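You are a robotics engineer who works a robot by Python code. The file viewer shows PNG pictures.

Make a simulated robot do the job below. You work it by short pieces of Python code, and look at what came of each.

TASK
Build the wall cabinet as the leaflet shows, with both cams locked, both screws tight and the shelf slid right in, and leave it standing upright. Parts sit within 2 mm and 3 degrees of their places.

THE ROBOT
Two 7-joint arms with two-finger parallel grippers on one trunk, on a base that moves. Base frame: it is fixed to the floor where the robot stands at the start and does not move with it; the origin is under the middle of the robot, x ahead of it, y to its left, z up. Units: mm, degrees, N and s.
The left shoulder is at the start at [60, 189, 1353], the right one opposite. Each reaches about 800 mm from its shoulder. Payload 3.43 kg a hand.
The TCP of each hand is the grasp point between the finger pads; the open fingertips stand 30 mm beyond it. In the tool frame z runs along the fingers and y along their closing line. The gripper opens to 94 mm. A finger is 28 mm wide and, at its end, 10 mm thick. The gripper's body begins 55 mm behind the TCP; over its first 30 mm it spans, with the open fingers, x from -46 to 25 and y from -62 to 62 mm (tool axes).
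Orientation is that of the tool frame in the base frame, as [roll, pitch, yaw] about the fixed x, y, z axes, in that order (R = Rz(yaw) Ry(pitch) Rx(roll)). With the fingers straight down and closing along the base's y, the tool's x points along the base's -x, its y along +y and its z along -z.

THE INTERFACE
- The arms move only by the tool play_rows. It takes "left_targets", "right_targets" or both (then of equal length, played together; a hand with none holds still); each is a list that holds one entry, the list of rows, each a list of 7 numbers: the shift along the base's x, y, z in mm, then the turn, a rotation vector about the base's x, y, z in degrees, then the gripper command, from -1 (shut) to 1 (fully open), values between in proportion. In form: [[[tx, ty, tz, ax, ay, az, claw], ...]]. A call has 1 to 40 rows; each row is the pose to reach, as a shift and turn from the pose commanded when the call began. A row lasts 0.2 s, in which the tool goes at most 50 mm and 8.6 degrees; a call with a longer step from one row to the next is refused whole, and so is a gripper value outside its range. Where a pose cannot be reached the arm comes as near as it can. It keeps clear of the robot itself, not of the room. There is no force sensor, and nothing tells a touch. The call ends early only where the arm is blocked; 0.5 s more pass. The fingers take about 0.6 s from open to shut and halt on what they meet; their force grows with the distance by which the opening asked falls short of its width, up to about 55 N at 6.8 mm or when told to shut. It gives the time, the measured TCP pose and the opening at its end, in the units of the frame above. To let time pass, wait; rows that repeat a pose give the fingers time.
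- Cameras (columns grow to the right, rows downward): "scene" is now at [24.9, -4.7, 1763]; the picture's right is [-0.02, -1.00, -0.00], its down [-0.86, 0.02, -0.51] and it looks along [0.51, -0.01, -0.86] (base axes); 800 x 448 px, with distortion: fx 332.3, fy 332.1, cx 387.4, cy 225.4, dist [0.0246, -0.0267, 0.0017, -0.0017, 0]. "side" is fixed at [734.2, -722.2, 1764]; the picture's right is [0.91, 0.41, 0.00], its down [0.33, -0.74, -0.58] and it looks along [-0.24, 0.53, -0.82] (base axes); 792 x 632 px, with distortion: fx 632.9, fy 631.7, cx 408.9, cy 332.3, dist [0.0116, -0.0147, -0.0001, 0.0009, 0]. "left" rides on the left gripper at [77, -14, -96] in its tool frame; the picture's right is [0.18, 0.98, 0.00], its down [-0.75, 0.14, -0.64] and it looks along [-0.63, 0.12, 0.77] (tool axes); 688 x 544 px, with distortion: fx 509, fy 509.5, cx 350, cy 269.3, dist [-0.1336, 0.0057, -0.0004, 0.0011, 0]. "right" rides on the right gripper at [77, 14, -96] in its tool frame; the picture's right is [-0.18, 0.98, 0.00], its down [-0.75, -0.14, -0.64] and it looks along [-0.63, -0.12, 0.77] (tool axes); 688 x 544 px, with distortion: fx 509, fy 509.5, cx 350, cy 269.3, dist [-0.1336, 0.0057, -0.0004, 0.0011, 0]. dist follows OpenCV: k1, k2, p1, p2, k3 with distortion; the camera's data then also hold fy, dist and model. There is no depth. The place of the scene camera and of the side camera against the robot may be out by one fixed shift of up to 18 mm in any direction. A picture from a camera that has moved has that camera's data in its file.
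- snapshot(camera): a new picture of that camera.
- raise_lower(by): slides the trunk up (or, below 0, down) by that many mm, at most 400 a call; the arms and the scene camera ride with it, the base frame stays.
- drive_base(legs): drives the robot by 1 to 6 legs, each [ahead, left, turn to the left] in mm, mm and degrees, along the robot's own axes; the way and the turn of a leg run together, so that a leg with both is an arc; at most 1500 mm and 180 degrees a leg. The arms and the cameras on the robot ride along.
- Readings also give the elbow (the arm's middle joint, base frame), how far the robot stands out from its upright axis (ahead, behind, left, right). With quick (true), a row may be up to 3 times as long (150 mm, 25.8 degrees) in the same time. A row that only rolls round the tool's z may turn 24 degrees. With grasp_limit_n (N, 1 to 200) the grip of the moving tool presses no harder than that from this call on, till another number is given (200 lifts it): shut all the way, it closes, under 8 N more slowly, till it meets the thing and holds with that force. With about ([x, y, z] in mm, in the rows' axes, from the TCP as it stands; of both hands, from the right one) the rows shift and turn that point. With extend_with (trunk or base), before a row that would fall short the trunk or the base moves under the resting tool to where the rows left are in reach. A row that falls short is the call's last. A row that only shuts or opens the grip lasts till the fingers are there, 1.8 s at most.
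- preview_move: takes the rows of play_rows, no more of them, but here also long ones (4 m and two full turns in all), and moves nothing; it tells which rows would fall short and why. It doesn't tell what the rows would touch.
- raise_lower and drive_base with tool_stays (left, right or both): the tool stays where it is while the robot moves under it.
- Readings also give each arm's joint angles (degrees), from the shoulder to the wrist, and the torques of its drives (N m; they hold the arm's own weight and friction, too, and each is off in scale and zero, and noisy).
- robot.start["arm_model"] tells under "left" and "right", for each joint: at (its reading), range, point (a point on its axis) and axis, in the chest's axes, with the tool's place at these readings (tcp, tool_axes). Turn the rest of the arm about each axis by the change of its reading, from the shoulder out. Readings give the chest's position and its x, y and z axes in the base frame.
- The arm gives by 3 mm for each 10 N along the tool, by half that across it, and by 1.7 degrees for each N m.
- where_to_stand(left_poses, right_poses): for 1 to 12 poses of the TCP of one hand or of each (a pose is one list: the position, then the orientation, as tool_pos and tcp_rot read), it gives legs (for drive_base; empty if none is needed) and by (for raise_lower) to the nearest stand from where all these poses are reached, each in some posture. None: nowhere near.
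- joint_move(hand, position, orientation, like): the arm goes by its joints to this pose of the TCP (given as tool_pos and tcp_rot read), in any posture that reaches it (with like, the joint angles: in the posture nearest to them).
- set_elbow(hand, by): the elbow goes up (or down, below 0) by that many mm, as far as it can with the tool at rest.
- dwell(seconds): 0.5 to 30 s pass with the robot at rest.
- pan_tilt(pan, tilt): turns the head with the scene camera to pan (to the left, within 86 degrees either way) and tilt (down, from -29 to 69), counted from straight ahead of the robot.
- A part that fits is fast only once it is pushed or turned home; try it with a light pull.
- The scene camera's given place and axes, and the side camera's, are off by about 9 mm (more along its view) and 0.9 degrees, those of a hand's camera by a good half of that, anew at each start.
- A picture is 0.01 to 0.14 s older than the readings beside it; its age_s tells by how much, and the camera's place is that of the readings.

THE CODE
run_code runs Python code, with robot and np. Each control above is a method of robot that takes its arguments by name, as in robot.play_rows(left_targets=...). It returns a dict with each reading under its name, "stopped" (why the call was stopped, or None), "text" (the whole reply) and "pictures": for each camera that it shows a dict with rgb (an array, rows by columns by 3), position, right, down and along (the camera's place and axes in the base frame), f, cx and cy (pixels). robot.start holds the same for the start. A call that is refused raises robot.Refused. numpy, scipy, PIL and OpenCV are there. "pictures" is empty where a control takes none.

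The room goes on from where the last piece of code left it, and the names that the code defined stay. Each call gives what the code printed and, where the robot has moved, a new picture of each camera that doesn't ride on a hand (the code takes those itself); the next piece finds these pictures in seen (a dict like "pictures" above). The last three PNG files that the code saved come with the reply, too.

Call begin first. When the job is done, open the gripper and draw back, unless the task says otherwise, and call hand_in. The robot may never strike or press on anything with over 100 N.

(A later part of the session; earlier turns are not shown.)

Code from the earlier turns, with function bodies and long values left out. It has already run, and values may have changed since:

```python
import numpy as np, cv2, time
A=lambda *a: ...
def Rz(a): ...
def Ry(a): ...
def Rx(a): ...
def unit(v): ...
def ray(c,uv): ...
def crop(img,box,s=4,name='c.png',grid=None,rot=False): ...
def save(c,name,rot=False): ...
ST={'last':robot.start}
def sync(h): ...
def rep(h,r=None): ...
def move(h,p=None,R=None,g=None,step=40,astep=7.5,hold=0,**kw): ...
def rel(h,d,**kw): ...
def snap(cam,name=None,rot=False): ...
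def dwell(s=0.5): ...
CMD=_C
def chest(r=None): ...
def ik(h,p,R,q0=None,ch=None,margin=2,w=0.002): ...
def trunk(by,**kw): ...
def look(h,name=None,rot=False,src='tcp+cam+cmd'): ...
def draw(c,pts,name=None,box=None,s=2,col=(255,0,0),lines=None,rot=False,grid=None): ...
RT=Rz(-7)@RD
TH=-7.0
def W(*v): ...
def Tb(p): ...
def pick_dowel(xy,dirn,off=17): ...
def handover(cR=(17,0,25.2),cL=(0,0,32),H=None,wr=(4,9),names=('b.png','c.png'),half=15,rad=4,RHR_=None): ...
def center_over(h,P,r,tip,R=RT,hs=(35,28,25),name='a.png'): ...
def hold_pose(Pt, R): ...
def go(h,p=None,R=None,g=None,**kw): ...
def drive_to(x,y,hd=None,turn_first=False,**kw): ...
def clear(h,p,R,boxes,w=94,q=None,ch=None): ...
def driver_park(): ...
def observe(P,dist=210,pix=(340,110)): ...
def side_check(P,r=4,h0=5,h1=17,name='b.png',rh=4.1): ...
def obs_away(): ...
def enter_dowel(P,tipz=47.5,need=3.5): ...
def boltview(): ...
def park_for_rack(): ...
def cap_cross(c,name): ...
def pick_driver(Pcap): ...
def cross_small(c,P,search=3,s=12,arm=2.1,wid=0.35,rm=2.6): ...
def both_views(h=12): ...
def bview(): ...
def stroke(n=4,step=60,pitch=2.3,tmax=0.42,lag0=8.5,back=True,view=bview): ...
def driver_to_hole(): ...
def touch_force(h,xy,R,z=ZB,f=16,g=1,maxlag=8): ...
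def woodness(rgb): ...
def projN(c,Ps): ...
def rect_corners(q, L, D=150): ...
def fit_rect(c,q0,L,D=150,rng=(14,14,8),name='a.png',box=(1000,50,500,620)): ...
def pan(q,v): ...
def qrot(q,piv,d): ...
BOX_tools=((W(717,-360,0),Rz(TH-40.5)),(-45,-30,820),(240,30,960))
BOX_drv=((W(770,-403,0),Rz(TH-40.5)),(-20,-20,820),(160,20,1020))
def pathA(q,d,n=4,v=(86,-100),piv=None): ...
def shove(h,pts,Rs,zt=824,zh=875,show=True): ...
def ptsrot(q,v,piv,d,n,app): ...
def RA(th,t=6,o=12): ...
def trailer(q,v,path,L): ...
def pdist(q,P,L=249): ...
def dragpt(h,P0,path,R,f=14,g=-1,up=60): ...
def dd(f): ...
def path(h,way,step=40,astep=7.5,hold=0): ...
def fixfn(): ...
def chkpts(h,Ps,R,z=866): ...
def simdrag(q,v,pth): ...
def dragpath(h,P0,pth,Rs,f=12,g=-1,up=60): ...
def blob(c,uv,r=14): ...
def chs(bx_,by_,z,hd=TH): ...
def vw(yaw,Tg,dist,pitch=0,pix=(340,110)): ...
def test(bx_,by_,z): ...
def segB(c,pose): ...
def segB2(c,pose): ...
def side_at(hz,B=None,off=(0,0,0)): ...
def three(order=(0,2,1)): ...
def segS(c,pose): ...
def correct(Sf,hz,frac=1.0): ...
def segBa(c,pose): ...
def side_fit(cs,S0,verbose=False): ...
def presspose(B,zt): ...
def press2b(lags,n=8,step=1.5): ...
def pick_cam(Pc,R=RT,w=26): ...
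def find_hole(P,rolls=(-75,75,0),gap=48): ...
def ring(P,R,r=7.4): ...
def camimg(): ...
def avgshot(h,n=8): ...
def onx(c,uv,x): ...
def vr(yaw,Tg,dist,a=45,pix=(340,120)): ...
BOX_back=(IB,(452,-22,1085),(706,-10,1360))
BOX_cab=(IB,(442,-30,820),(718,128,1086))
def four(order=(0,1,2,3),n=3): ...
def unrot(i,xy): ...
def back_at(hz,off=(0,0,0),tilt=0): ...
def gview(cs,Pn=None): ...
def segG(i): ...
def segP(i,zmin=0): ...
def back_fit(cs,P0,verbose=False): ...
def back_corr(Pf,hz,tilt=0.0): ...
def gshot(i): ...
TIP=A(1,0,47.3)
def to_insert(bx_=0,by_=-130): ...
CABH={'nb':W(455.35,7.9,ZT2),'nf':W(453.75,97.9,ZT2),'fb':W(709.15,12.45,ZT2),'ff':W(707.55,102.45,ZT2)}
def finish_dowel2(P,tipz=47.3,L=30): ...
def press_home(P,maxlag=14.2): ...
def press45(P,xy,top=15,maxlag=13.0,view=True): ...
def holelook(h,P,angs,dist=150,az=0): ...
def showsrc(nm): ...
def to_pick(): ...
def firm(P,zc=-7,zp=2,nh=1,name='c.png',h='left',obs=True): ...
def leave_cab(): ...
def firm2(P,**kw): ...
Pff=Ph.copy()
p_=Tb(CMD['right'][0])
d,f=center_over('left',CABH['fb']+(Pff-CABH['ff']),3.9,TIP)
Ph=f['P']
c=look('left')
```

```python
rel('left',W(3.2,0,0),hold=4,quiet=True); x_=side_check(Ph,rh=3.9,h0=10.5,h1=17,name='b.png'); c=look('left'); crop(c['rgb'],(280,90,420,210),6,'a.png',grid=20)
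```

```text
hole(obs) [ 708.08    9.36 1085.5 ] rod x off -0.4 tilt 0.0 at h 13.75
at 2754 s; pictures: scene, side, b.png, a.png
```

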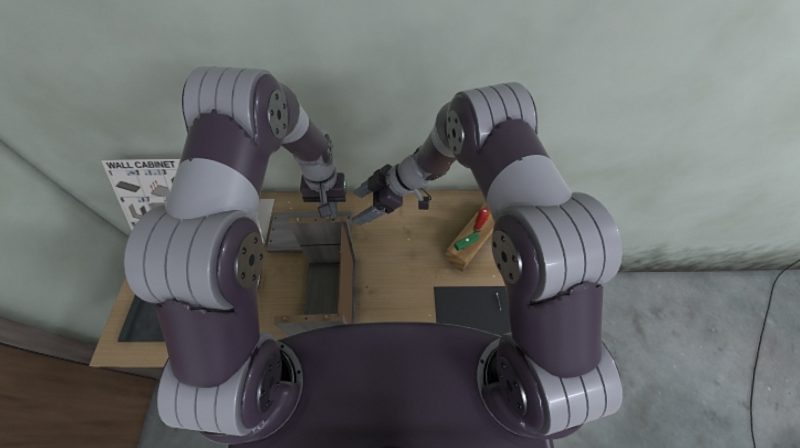

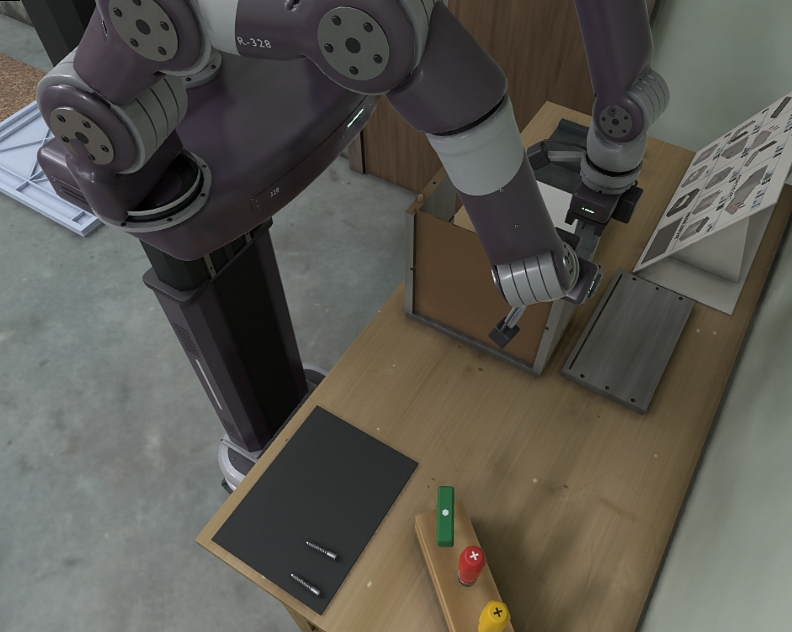

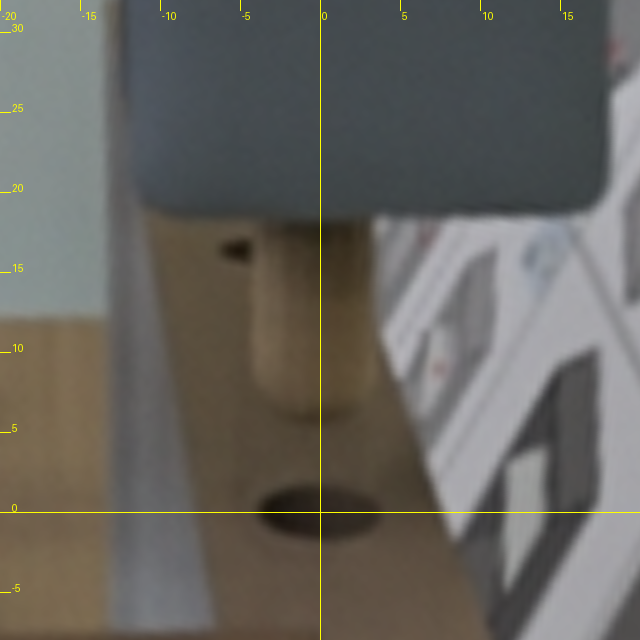

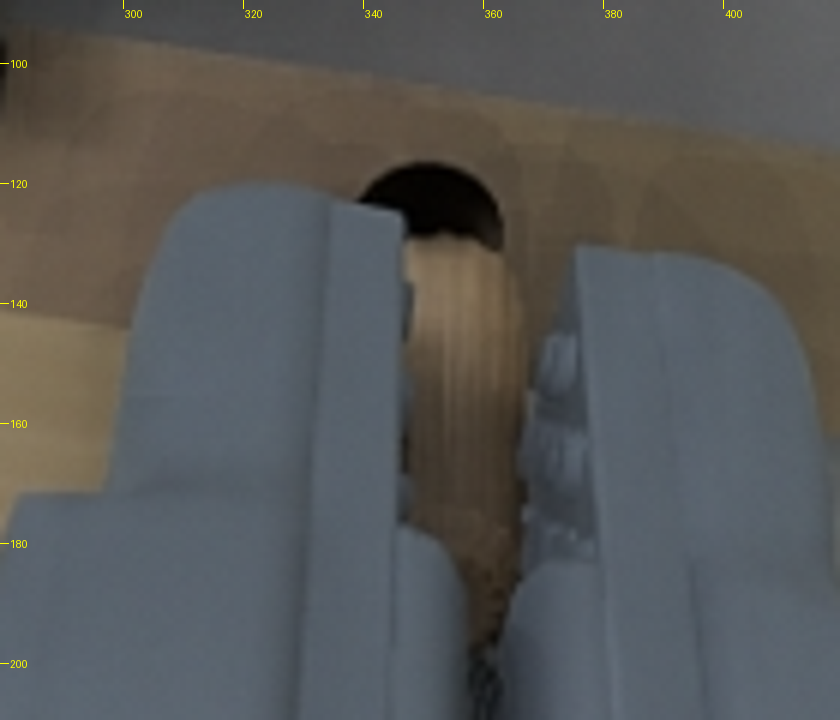

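```python
rel('left',W(0.3,-0.7,0),hold=3,quiet=True)
ok_=enter_dowel(Ph,tipz=47.3); print(ok_)
if ok_:
    finish_dowel2(Ph,tipz=47.3)
```

```text
depth 8.7 (13.0, np.float64(0.8246602244191763))
True
pushed (7.5, np.float64(1.360322863844658)) [ 706.5  -74.7 1116.7]
press [(2.1, 6.1), (4.3, 7.7), (6.4, 7.5), (8.6, 8.5), (10.7, 9.6), (12.9, 11.1), (15.0, 12.6)] proud 15.0
at 2774 s; pictures: scene, side, b.png, c.png
```

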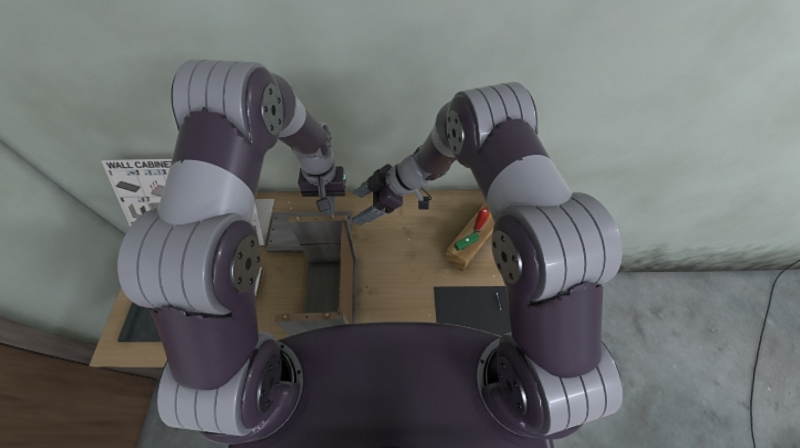

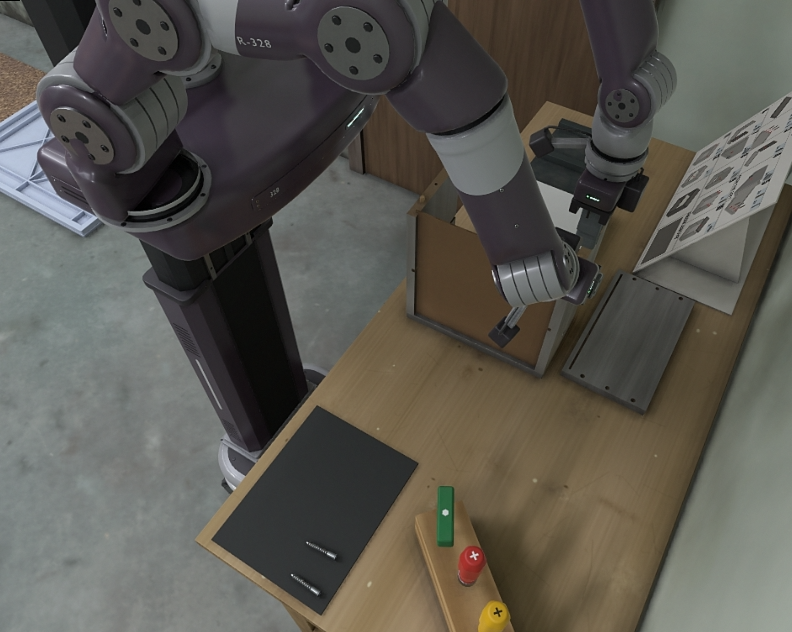

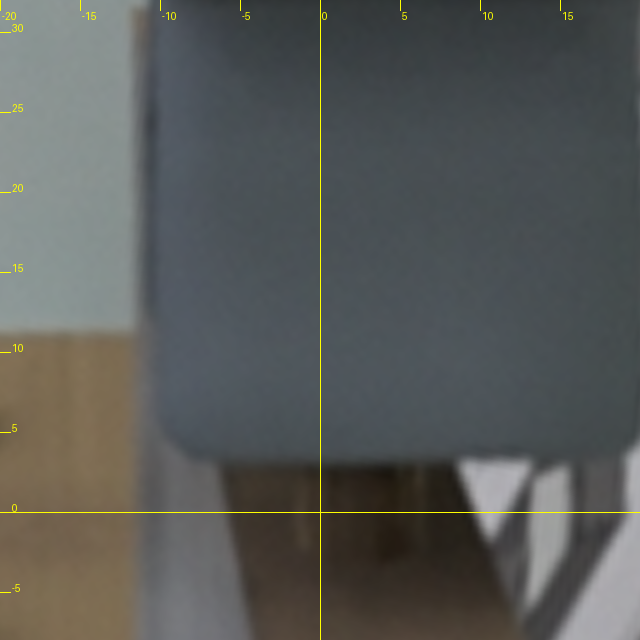

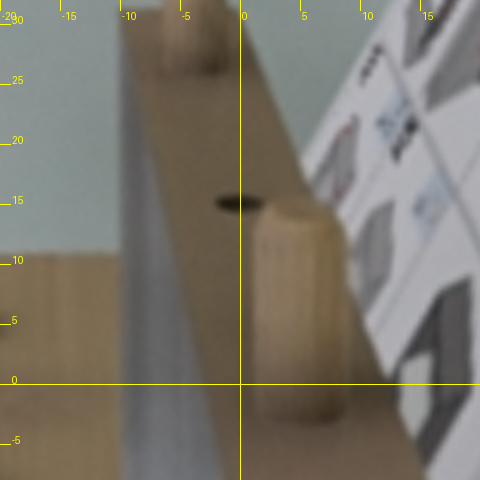

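```python
s0_=snap('side')
firm2(Ph); Pfb=Ph.copy()
s1_=snap('side')
from PIL import Image
Image.fromarray(np.hstack([s0_['rgb'][150:400,390:640],s1_['rgb'][150:400,390:640]])).resize((1500,750),Image.BICUBIC).save('a.png')
```

```text
pre 14.2 [-3.  7. 34.]
stopped: None post 10.4 [-1.  2. 24.]
pre 10.5 [-6.  3. 37.]
stopped: None post 8.0 [ 0. -2. 18.]
at 2786 s; pictures: scene, side, b.png, c.png, a.png
```

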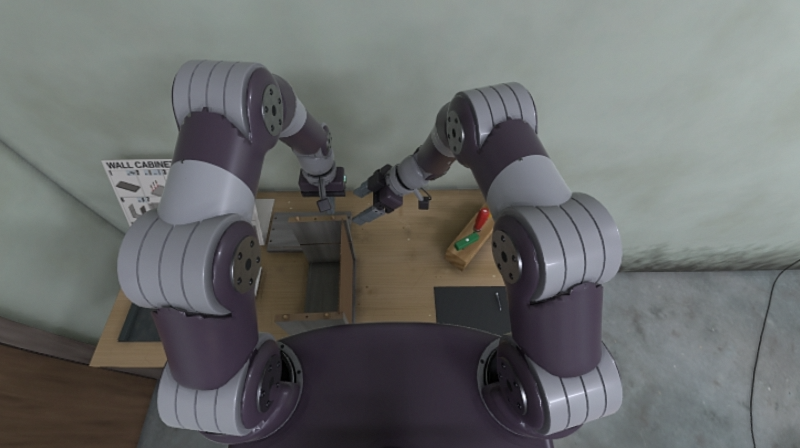

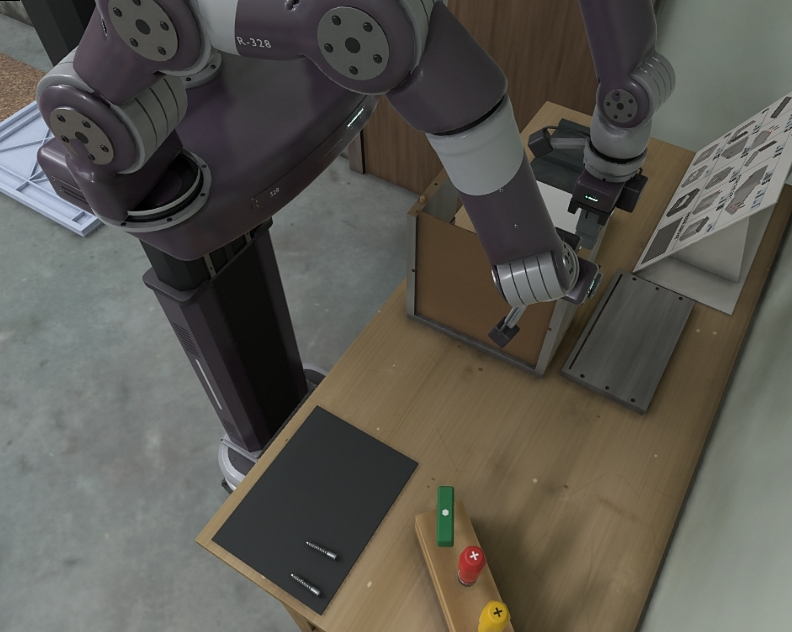

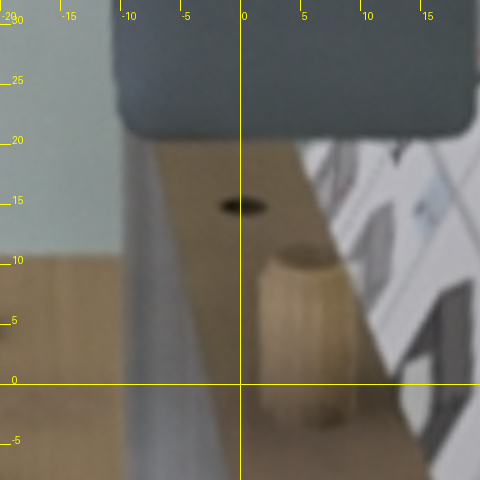

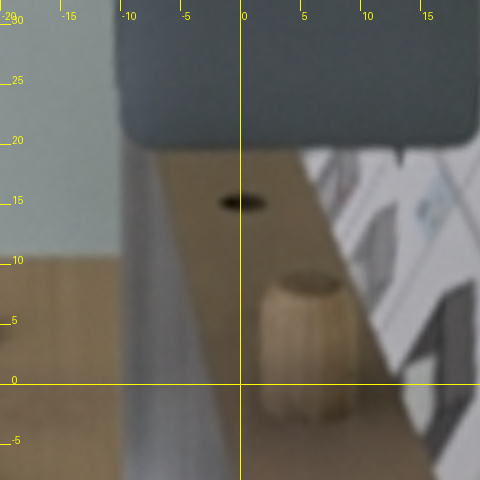

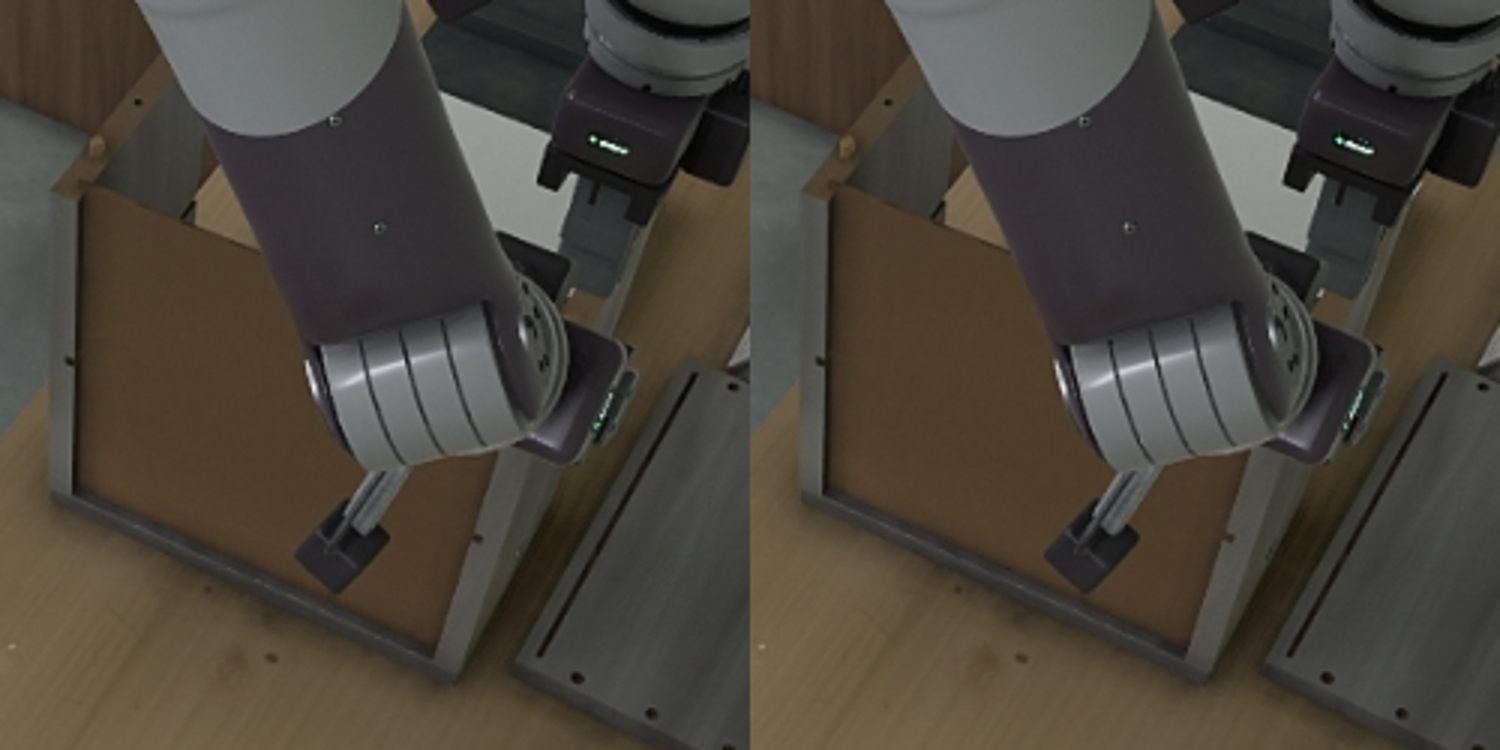

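```python
leave_cab()
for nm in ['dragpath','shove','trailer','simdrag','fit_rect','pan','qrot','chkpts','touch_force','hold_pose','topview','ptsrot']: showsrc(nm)
```

```text
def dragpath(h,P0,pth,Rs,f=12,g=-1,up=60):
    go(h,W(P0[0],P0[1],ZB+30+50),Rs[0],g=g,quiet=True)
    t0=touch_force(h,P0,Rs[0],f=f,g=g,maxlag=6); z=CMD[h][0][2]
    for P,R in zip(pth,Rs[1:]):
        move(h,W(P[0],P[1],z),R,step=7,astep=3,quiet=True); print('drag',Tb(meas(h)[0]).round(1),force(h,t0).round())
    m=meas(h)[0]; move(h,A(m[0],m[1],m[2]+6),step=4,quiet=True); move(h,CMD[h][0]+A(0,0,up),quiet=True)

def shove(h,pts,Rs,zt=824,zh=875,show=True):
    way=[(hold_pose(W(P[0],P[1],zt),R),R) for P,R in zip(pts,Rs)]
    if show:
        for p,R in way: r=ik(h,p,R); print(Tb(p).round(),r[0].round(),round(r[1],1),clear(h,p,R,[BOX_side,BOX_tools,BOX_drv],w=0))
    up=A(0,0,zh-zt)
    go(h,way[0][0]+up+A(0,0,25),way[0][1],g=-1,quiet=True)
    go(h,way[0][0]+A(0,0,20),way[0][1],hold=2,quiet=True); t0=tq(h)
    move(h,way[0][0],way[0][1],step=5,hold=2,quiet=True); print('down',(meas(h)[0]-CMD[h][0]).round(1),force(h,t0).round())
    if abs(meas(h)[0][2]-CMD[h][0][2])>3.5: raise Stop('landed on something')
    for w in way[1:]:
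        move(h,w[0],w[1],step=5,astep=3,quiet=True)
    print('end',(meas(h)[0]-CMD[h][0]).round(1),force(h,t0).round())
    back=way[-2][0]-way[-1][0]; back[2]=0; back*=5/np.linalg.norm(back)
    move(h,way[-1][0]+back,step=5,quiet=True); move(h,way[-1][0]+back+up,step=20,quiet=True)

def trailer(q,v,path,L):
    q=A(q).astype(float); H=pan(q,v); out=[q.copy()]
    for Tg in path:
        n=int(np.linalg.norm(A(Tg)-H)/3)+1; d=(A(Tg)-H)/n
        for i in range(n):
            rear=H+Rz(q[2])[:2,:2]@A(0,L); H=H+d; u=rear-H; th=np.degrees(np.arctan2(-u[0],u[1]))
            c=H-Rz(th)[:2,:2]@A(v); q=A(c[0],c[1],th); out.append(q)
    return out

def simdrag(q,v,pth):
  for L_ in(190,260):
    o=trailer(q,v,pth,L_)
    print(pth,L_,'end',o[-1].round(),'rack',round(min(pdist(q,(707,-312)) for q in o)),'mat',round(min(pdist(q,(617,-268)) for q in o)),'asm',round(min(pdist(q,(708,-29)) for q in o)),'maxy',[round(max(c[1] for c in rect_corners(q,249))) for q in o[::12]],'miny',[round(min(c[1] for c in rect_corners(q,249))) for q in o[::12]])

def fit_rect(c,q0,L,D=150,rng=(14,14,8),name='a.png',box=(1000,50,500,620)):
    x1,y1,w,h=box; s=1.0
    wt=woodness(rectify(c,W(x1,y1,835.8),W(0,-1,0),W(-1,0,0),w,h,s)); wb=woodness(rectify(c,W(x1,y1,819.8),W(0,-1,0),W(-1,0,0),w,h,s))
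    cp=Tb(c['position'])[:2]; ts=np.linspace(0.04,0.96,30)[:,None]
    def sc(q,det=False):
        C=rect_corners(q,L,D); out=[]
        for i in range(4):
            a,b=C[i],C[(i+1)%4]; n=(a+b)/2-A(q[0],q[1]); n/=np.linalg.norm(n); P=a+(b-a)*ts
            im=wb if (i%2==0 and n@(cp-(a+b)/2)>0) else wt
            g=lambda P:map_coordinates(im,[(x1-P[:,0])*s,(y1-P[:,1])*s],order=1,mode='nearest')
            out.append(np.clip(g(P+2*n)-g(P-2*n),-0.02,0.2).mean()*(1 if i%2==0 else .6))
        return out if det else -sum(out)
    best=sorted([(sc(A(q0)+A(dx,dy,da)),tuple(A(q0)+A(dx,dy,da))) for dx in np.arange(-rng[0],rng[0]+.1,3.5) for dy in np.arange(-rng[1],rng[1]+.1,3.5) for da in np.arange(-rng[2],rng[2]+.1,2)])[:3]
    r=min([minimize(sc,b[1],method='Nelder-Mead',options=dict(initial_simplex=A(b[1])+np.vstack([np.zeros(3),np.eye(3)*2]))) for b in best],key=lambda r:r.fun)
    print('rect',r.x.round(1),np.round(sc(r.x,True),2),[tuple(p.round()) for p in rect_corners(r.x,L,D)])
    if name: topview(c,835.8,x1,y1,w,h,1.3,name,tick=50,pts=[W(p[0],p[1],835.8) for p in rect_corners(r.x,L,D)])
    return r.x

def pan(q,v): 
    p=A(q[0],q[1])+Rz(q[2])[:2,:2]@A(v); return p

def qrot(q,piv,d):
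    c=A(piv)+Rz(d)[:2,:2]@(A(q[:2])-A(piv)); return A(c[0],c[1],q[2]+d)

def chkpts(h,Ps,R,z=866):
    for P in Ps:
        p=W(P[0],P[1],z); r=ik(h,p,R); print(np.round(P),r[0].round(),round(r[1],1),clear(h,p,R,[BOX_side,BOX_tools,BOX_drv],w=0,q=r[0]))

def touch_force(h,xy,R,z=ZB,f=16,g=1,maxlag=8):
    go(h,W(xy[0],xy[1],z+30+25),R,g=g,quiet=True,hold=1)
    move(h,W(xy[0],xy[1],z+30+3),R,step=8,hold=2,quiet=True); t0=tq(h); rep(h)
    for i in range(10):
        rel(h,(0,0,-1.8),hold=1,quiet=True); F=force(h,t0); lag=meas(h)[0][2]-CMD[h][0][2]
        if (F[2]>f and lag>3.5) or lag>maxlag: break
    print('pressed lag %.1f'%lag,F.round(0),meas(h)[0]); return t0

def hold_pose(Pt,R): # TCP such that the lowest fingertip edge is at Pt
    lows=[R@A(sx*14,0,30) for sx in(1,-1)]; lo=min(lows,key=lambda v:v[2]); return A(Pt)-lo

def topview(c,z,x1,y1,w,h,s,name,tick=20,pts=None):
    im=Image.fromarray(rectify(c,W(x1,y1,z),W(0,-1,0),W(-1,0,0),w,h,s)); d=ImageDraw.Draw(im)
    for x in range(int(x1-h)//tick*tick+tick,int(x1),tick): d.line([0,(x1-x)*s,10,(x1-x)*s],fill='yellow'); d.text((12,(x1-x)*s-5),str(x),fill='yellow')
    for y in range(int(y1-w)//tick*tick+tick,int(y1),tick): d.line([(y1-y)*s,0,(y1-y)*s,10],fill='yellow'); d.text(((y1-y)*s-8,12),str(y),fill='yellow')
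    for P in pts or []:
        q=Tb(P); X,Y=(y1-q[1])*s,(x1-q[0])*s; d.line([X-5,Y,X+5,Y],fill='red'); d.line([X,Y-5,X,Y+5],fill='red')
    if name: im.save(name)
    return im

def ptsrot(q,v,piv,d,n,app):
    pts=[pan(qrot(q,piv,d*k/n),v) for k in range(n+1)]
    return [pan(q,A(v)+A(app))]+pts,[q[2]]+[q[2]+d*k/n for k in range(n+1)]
at 2793 s; pictures: scene, side
```

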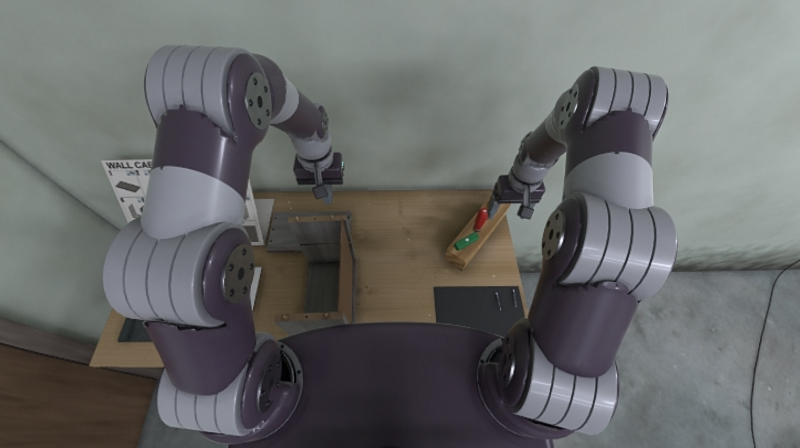

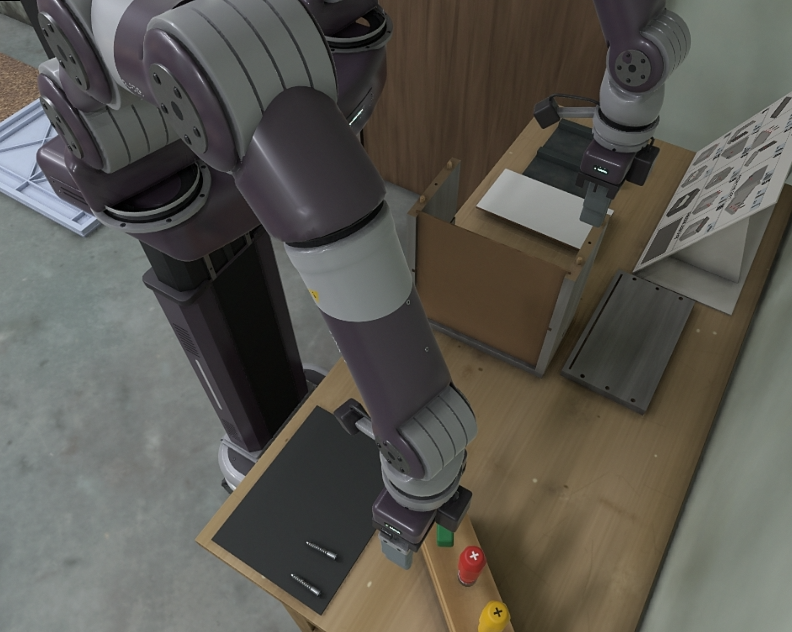

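```python
go('right',W(560,-480,1120),RT,quiet=True)
c=snap('side')
q=fit_rect(c,(817,135,0),270,name='a.png',box=(1000,320,900,620))
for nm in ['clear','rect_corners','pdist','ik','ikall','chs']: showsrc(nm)
print(BOX_cab,BOX_back,BOX_tools,BOX_drv)
```

```text
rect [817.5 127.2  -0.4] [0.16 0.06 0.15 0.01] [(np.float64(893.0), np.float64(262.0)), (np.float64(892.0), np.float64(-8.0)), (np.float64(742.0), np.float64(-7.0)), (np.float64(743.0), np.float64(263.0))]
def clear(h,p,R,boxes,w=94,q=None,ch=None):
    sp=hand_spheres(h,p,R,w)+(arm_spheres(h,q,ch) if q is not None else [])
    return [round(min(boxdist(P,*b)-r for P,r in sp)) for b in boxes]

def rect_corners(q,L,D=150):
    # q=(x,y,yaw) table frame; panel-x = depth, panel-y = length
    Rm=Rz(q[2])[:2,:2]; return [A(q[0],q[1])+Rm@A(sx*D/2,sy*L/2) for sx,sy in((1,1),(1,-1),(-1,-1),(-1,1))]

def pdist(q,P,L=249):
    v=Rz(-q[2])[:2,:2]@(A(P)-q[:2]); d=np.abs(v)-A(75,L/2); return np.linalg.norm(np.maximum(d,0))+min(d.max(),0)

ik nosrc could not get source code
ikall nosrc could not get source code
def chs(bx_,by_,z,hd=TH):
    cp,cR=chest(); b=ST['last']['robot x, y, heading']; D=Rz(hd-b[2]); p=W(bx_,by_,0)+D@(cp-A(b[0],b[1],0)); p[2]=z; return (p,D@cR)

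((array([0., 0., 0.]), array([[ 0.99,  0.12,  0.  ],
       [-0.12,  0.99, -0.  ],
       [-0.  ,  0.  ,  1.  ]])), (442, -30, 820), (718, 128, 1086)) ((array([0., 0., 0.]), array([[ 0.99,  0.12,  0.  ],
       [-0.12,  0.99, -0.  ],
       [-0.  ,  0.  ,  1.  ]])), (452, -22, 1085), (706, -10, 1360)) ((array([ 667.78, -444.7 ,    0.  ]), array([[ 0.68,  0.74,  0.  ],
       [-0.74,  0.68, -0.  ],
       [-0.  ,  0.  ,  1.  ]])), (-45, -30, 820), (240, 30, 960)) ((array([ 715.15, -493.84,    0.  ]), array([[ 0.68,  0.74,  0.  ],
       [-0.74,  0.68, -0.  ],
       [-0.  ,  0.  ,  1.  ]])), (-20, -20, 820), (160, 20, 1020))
at 2794 s; pictures: scene, side, a.png
```

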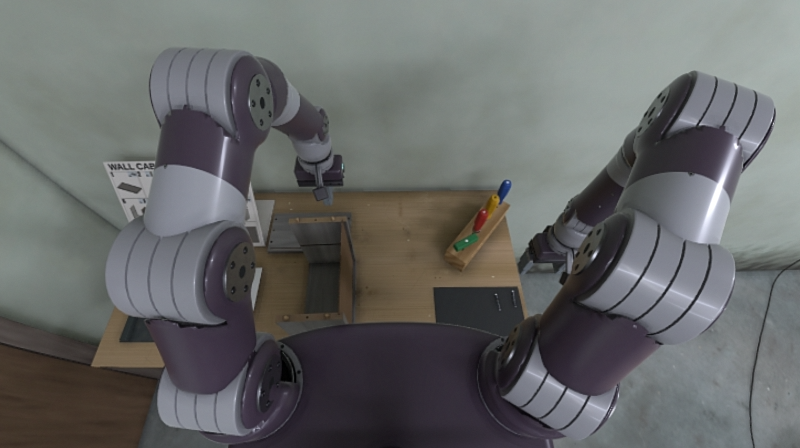

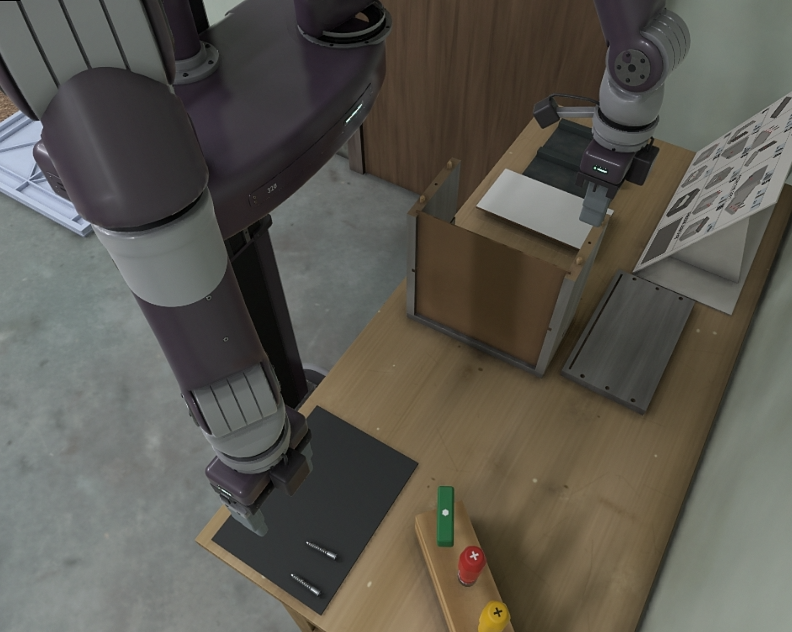

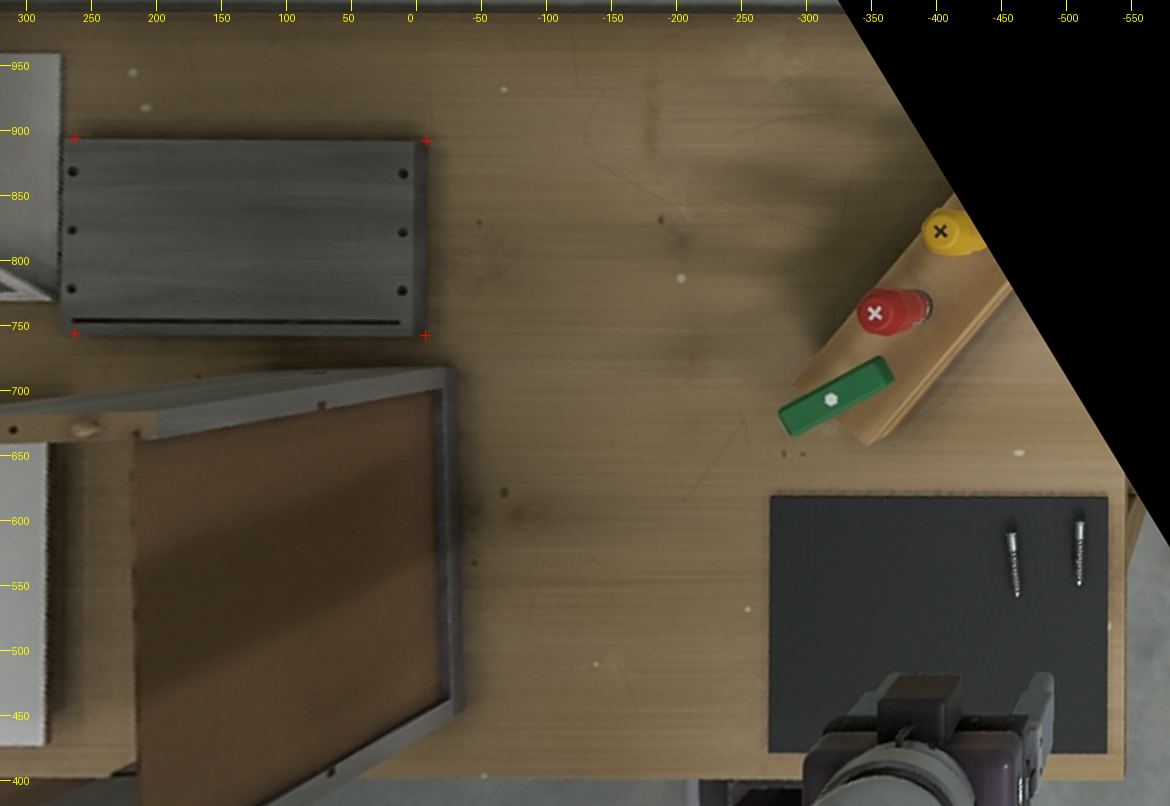

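```python
def pdist2(q,P): return pdist(q,P,270)
BOX_cab=(BOX_cab[0],(445,-32,820),(722,130,1097))
def simtop(q,v,pth):
  for L_ in(170,230,300):
    o=trailer(q,v,pth,L_)
    rl=min(min((c_[0]-707)*.65+(c_[1]+312)*.76 for c_ in rect_corners(q_,270) if c_[0]>690) if max(c_[0] for c_ in rect_corners(q_,270))>690 else 999 for q_ in o)
    print(L_,'end',o[-1].round(),'rackc',round(min(pdist2(q_,(707,-312)) for q_ in o)),'rackline',round(rl),'mat',round(min(pdist2(q_,(617,-268)) for q_ in o)),'cab',round(min(pdist2(q_,(720,-24)) for q_ in o)),'maxx',round(max(max(c_[0] for c_ in rect_corners(q_,270)) for q_ in o)))
q=A(817.5,135,-0.4)
simtop(q,(10,-110),[(835,-60),(845,-270)])
q1=A(830,-160,2)
simtop(q1,(0,-110),[(780,-265),(735,-240),(700,-205),(660,-170),(600,-150),(520,-148)])
ch_=chs(268,-330,1290)
for P,th in (((827,25),0),((835,-60),0),((845,-160),0),((845,-270),0),((780,-265),-15),((735,-240),-30),((700,-205),-50)):
  for R_ in (RA(th,0,12),RA(th-40,0,12)):
    p=W(P[0],P[1],866); r=ik('left',p,R_,ch=ch_); print(P,r[0].round(),round(r[1],1),clear('left',p,R_,[BOX_cab,BOX_tools,BOX_drv],w=0,q=r[0],ch=ch_))
print(np.round(Tb(RA(0,0,12)[:,2]),2),np.round(Tb(RA(-40,0,12)[:,2]),2),np.round(Tb(RA(0,0,12)[:,0]),2))
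print({k:v for k,v in ST['last'].items() if 'out' in k or 'stand' in k})
```

```text
170 end [ 830. -161.    2.] rackc 56 rackline 45 mat 143 cab 24 maxx 911
230 end [ 831. -160.    2.] rackc 56 rackline 46 mat 142 cab 24 maxx 911
300 end [ 831. -160.    2.] rackc 56 rackline 46 mat 142 cab 24 maxx 911
170 end [ 629. -136.  -84.] rackc 36 rackline 28 mat 31 cab 25 maxx 937
230 end [ 623. -111.  -70.] rackc 33 rackline 25 mat 38 cab -26 maxx 910
300 end [612. -88. -57.] rackc 30 rackline 22 mat 45 cab -65 maxx 910
(827, 25) [  20.   77.   18.   51.   11.   22. -120.] 0.0 [-12, 290, 348]
(827, 25) [  23.   86.    4.   53. -160.  -33.   11.] 0.0 [-9, 299, 344]
(835, -60) [  10.   73.   23.   53.    6.   19. -106.] 0.0 [7, 209, 264]
(835, -60) [  13.   83.    6.   60. -158.  -26.   17.] 0.0 [3, 228, 263]
(845, -160) [ -2.  76.  19.  56.  -2.  18. -86.] 0.0 [63, 122, 166]
(845, -160) [   1.   83.    5.   61. -160.  -23.   31.] 0.0 [67, 156, 172]
(845, -270) [-15.  80.  14.  52.  -8.  23. -68.] 0.0 [138, 38, 57]
(845, -270) [ -12.   82.   10.   53.   14.   24. -130.] 0.0 [157, 72, 81]
(780, -265) [-15.  66.  27.  66.  -1.   8. -89.] 0.0 [111, 13, 61]
(780, -265) [ -12.   78.    4.   79. -141.  -13.    9.] 0.0 [145, 28, 49]
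(735, -240) [-12.  63.  26.  81. -60.  -4. -48.] 0.0 [82, 26, 77]
(735, -240) [  -8.   73.    9.   88. -114.  -12.  -36.] 0.0 [113, 14, 90]
(700, -205) [ -5.  56.  39.  80. -70.  -9. -65.] 0.0 [58, 42, 127]
(700, -205) [  -3.   68.   16.   90. -115.  -13.  -61.] 0.0 [75, 54, 132]
[ 0.21  0.   -0.98] [ 0.16 -0.13 -0.98] [-0.  1.  0.]
{"right joints allow a turn about the tool's z of": [200.0, -140.0], 'stands out': [519.0, 260.0, 261.0, 401.0]}
at 2794 s; pictures: none, as the robot has not moved
```

```python
ch_=chs(268,-350,1300)
for t_,o_ in ((-15,5),(-20,10),(-25,5)):
  print('t,o',t_,o_)
  for P in ((832,25),(838,-60),(845,-160),(845,-265)):
    R_=RA(0,t_,o_); p=hold_pose(W(P[0],P[1],836),R_); r=ik('left',p,R_,ch=ch_); print(P,r[0].round(),round(r[1],1),clear('left',p,R_,[BOX_cab,BOX_tools,BOX_drv],w=0,q=r[0],ch=ch_))
print(ST['last']['left_joint angles'])
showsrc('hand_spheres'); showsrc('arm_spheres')
```

```text
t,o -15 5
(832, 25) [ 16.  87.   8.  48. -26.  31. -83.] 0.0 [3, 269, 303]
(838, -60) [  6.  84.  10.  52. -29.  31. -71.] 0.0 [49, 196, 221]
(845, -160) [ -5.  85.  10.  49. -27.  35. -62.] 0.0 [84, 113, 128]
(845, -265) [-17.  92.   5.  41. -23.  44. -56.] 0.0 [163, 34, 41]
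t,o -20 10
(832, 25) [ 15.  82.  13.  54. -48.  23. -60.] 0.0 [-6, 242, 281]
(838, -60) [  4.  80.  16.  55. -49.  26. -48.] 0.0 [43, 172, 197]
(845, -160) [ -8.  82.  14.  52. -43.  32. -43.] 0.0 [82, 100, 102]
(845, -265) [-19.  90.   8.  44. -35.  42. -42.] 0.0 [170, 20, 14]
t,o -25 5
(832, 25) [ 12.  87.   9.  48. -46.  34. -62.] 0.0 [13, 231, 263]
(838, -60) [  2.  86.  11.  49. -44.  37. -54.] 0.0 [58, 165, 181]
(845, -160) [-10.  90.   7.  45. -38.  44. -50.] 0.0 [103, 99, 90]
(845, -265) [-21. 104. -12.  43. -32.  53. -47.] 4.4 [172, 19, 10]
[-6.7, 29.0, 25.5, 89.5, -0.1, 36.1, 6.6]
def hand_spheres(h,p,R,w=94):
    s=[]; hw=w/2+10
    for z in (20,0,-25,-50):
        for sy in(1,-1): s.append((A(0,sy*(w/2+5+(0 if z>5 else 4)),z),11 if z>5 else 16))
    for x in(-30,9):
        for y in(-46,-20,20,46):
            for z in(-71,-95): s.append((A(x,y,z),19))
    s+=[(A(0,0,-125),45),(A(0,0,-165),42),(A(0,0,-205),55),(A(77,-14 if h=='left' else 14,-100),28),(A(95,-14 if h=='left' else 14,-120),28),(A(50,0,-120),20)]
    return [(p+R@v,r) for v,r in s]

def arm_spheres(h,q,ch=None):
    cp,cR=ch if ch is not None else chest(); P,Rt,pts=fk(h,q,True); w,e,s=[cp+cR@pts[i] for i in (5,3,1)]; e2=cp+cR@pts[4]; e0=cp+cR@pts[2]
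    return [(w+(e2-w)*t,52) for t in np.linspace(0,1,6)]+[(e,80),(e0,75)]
at 2794 s; pictures: none, as the robot has not moved
```

```python
for by__ in (-420,-480):
  ch_=chs(268,by__,1290)
  for t_,o_ in ((-15,5),(-22,5),(-22,0)):
    print('by',by__,'t,o',t_,o_)
    for P in ((835,18),(845,-160)):
      R_=RA(0,t_,o_); p=hold_pose(W(P[0],P[1],836),R_); r=ik('left',p,R_,ch=ch_); print(P,r[0].round(),round(r[1],1),clear('left',p,R_,[BOX_cab,BOX_tools,BOX_drv],w=0,q=r[0],ch=ch_),clear('left',p,R_,[BOX_cab],w=0))
  R_=RA(0,0,10); p=hold_pose(W(845,-270,836),R_); r=ik('left',p,R_,ch=ch_); print('end',r[0].round(),round(r[1],1),clear('left',p,R_,[BOX_cab,BOX_tools,BOX_drv],w=0,q=r[0],ch=ch_))
```

```text
by -420 t,o -15 5
(835, 18) [ 23.  92.   3.  40. -21.  36. -96.] 0.0 [1, 258, 288] [37]
(845, -160) [  3.  83.  10.  52. -28.  33. -69.] 0.0 [84, 113, 128] [84]
by -420 t,o -22 5
(835, 18) [ 20.  91.   4.  43. -35.  34. -80.] 0.0 [13, 236, 264] [37]
(845, -160) [ -0.  84.  10.  50. -39.  37. -57.] 0.0 [97, 103, 101] [97]
by -420 t,o -22 0
(835, 18) [ 19.  99.  -2.  34. -30.  46. -89.] 0.0 [19, 235, 260] [48]
(845, -160) [ -0.  90.   5.  43. -31.  46. -66.] 0.0 [109, 109, 109] [109]
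end [ -6.  77.  17.  55.  -3.  21. -81.] 0.0 [150, 26, 43]
by -480 t,o -15 5
(835, 18) [  28.  112.  -12.   20.  -14.   49. -109.] 2.4 [-7, 205, 243] [37]
(845, -160) [ 10.  85.   9.  50. -27.  32. -77.] 0.0 [84, 113, 128] [84]
by -480 t,o -22 5
(835, 18) [ 26. 103.  -5.  29. -27.  41. -96.] 0.0 [13, 217, 244] [37]
(845, -160) [  7.  85.   9.  49. -39.  35. -63.] 0.0 [97, 103, 101] [97]
by -480 t,o -22 0
(835, 18) [  25.  113.  -12.   20.  -25.   51. -101.] 7.8 [19, 192, 227] [48]
(845, -160) [  6.  91.   4.  42. -32.  45. -73.] 0.0 [109, 109, 109] [109]
end [  1.  76.  19.  55.   0.  21. -91.] 0.0 [150, 26, 43]
at 2794 s; pictures: none, as the robot has not moved
```

```python
go('left',W(640,40,1230),RT,g=-1,quiet=True)
go('right',W(560,-520,1200),RT,quiet=True)
drive_to(266,-410,TH); CMD['left'][2]=-1
go('left',W(700,-170,1200),RA(-45,0,0),quiet=True)
go('left',W(760,-150,1130),RA(0,-10,0),quiet=True)
trunk(1295-chest()[0][2]); dwell(0.5); sync('left'); sync('right'); CMD['left'][2]=-1
rep('left'); print(Tb(CMD['left'][0]),Tb(CMD['right'][0]))
```

```text
base [217.2, -270.3, -6.9] chest [218.5, -271.0, 1401.3] stopped in leg 1: the robot was blocked (the scanner: something stands in the base's way); the commanded pose is now the measured one []
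base(table) (array([ 248.52, -241.82]), -6.9) L [ 649.    -72.75 1231.1 ] R [ 569.71 -632.38 1199.  ]
chest [219.3, -271.5, 1297.4] None []
left pos [ 736.6 -240.2 1023.3] rpy [179.9 -10.1  83.1] w 0.1 | dpos [0. 0. 0.] drot [0. 0. 0.] | J [-16.  48.  24.  72. -15.  41. -62.] t 2811.8 
[ 760.38 -148.64 1023.3 ] [ 569.19 -633.05 1092.2 ]
at 2812 s; pictures: scene, side
```

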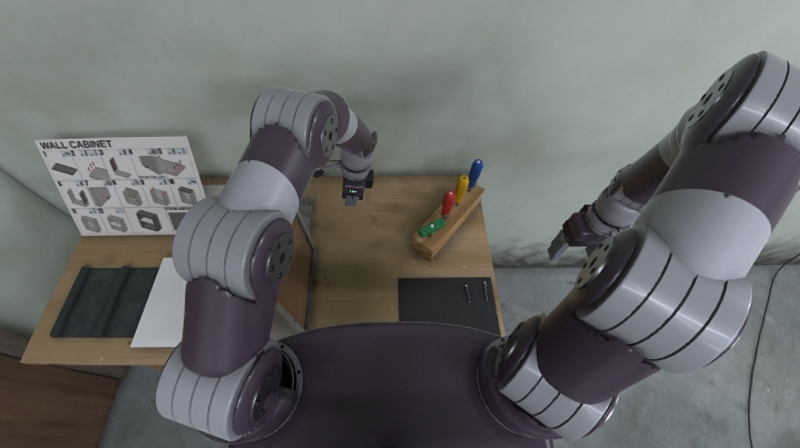

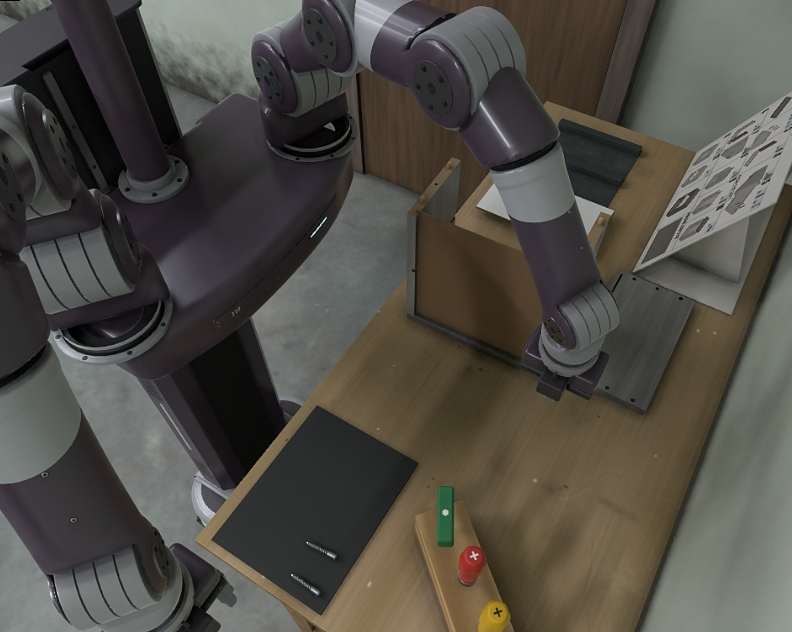

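```python
ch_=chest()
for t_,o_ in ((-22,0),(-30,0),(-22,-6),(-30,-6)):
    for P in ((835,18),(850,15)):
      R_=RA(0,t_,o_); p=hold_pose(W(P[0],P[1],836),R_); r=ik('left',p,R_,ch=ch_); print(t_,o_,P,r[0].round(),round(r[1],1),clear('left',p,R_,[BOX_cab],w=0,q=r[0],ch=ch_),clear('left',p,R_,[BOX_cab],w=0))
c=snap('side')
def tri_mov(obs):
    M=np.zeros((3,3)); b=np.zeros(3)
    for uv,off in obs:
        d_=unit(ray(c,uv)); o_=A(c['position'])-off; Pm=np.eye(3)-np.outer(d_,d_); M+=Pm; b+=Pm@o_
    return np.linalg.solve(M,b)
P328=tri_mov([((236,314),W(248.5,-241.8,1297.4)),((124,122),W(-2.6,-127.7,1408)),((272,187),W(240.7,-128.4,1400))]); print('label rel chest',Tb(P328))
pts_=[W(248.5,-241.8,1297.4)+P328+A(0,0,-dz) for dz in (0,25,50,75,100)]
draw(c,pts_,'a.png',(100,150,400,450),3)
```

```text
-22 0 (835, 18) [ -1.  94.   5.  35. -30.  50. -69.] 0.0 [6] [48]
-22 0 (850, 15) [ -1. 106. -12.  36. -28.  53. -72.] 2.2 [7] [63]
-30 0 (835, 18) [ -4. 105. -12.  43. -39.  53. -60.] 1.5 [15] [48]
-30 0 (850, 15) [ -4. 106. -12.  39. -38.  53. -62.] 8.4 [15] [63]
-22 -6 (835, 18) [ -0. 104. -12.  41. -27.  53. -74.] 10.8 [8] [57]
-22 -6 (850, 15) [ -0. 105. -12.  38. -27.  53. -75.] 18.0 [9] [73]
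-30 -6 (835, 18) [ -3. 104. -12.  44. -37.  53. -65.] 16.1 [14] [58]
-30 -6 (850, 15) [ -3. 105. -12.  40. -36.  53. -66.] 23.0 [15] [73]
label rel chest [ 144.17  -95.12 -150.97]
at 2812 s; pictures: a.png
```

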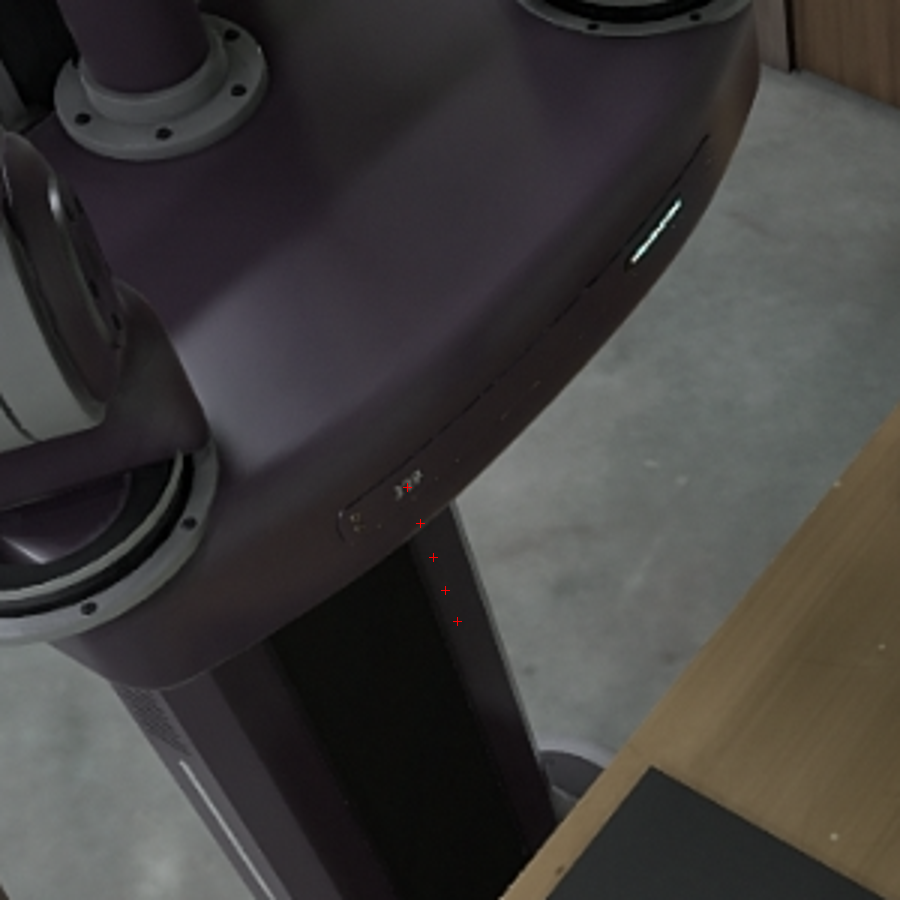

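```python
def RB(yaw,t,o): return Rz(TH)@Ry(-o)@Rx(t)@Rz(-TH)@Rz(yaw)@RT   # fingers lean to +y by t, to +x by o
for by__ in (-10,-70):
  ch_=chs(266,by__,1295)
  for yaw_,t_,o_ in ((90,15,5),(90,22,5),(45,15,8)):
    print('by',by__,yaw_,t_,o_,Tb(RB(yaw_,t_,o_)[:,2]).round(2))
    for P in ((835,18),(845,-160)):
      R_=RB(yaw_,t_,o_); p=hold_pose(W(P[0],P[1],836),R_); r=ik('right',p,R_,ch=ch_); print(P,r[0].round(),round(r[1],1),clear('right',p,R_,[BOX_cab,BOX_tools,BOX_drv],w=0,q=r[0],ch=ch_),clear('right',p,R_,[BOX_cab],w=0))
  for yaw_ in (90,45,0):
    R_=RB(yaw_,0,10); p=hold_pose(W(845,-270,836),R_); r=ik('right',p,R_,ch=ch_); print('end',yaw_,r[0].round(),round(r[1],1),clear('right',p,R_,[BOX_cab,BOX_tools,BOX_drv],w=0,q=r[0],ch=ch_))
```

```text
by -10 90 15 5 [ 0.08  0.26 -0.96]
(835, 18) [-19.  89.   8.  43.  23.  34. -90.] 0.0 [3, 207, 251] [37]
(845, -160) [   1.   83.   12.   49.   28.   34. -115.] 0.0 [112, 72, 83] [112]
by -10 90 22 5 [ 0.08  0.37 -0.92]
(835, 18) [ -16.   87.   13.   41.   37.   34. -105.] 0.0 [12, 195, 237] [37]
(845, -160) [   4.   90.    0.   55. -142.  -38.   54.] 0.0 [123, 62, 71] [123]
by -10 45 15 8 [ 0.13  0.26 -0.96]
(835, 18) [-19.  88.   8.  44.  24.  30. -47.] 0.0 [2, 218, 281] [17]
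(845, -160) [  1.  83.  13.  49.  30.  31. -73.] 0.0 [122, 58, 102] [122]
end 90 [   7.   79.   14.   56.    3.   21. -100.] 0.0 [174, 12, 14]
end 45 [  7.  81.  12.  54.   3.  23. -55.] 0.0 [179, 0, 31]
end 0 [  8.  82.  11.  51.   4.  25. -11.] 0.0 [188, 36, 65]
by -70 90 15 5 [ 0.08  0.26 -0.96]
(835, 18) [-25. 100.  -2.  32.  18.  41. -78.] 0.0 [-3, 207, 251] [37]
(845, -160) [  -6.   83.   14.   47.   27.   33. -107.] 0.0 [112, 72, 83] [112]
by -70 90 22 5 [ 0.08  0.37 -0.92]
(835, 18) [-22.  96.   3.  35.  31.  37. -92.] 0.0 [12, 195, 237] [37]
(845, -160) [  -3.   90.   -0.   56. -140.  -35.   58.] 0.0 [123, 62, 71] [123]
by -70 45 15 8 [ 0.13  0.26 -0.96]
(835, 18) [-25.  98.  -1.  34.  18.  36. -34.] 0.0 [-2, 218, 275] [17]
(845, -160) [ -5.  83.  13.  48.  30.  30. -66.] 0.0 [122, 58, 102] [122]
end 90 [ -0.  79.  14.  57.  -0.  20. -90.] 0.0 [179, 12, 14]
end 45 [  0.  81.  12.  55.   0.  22. -45.] 0.0 [182, 0, 31]
end 0 [ 1. 81. 11. 54.  1. 23. -2.] 0.0 [194, 36, 65]
at 2812 s; pictures: none, as the robot has not moved
```

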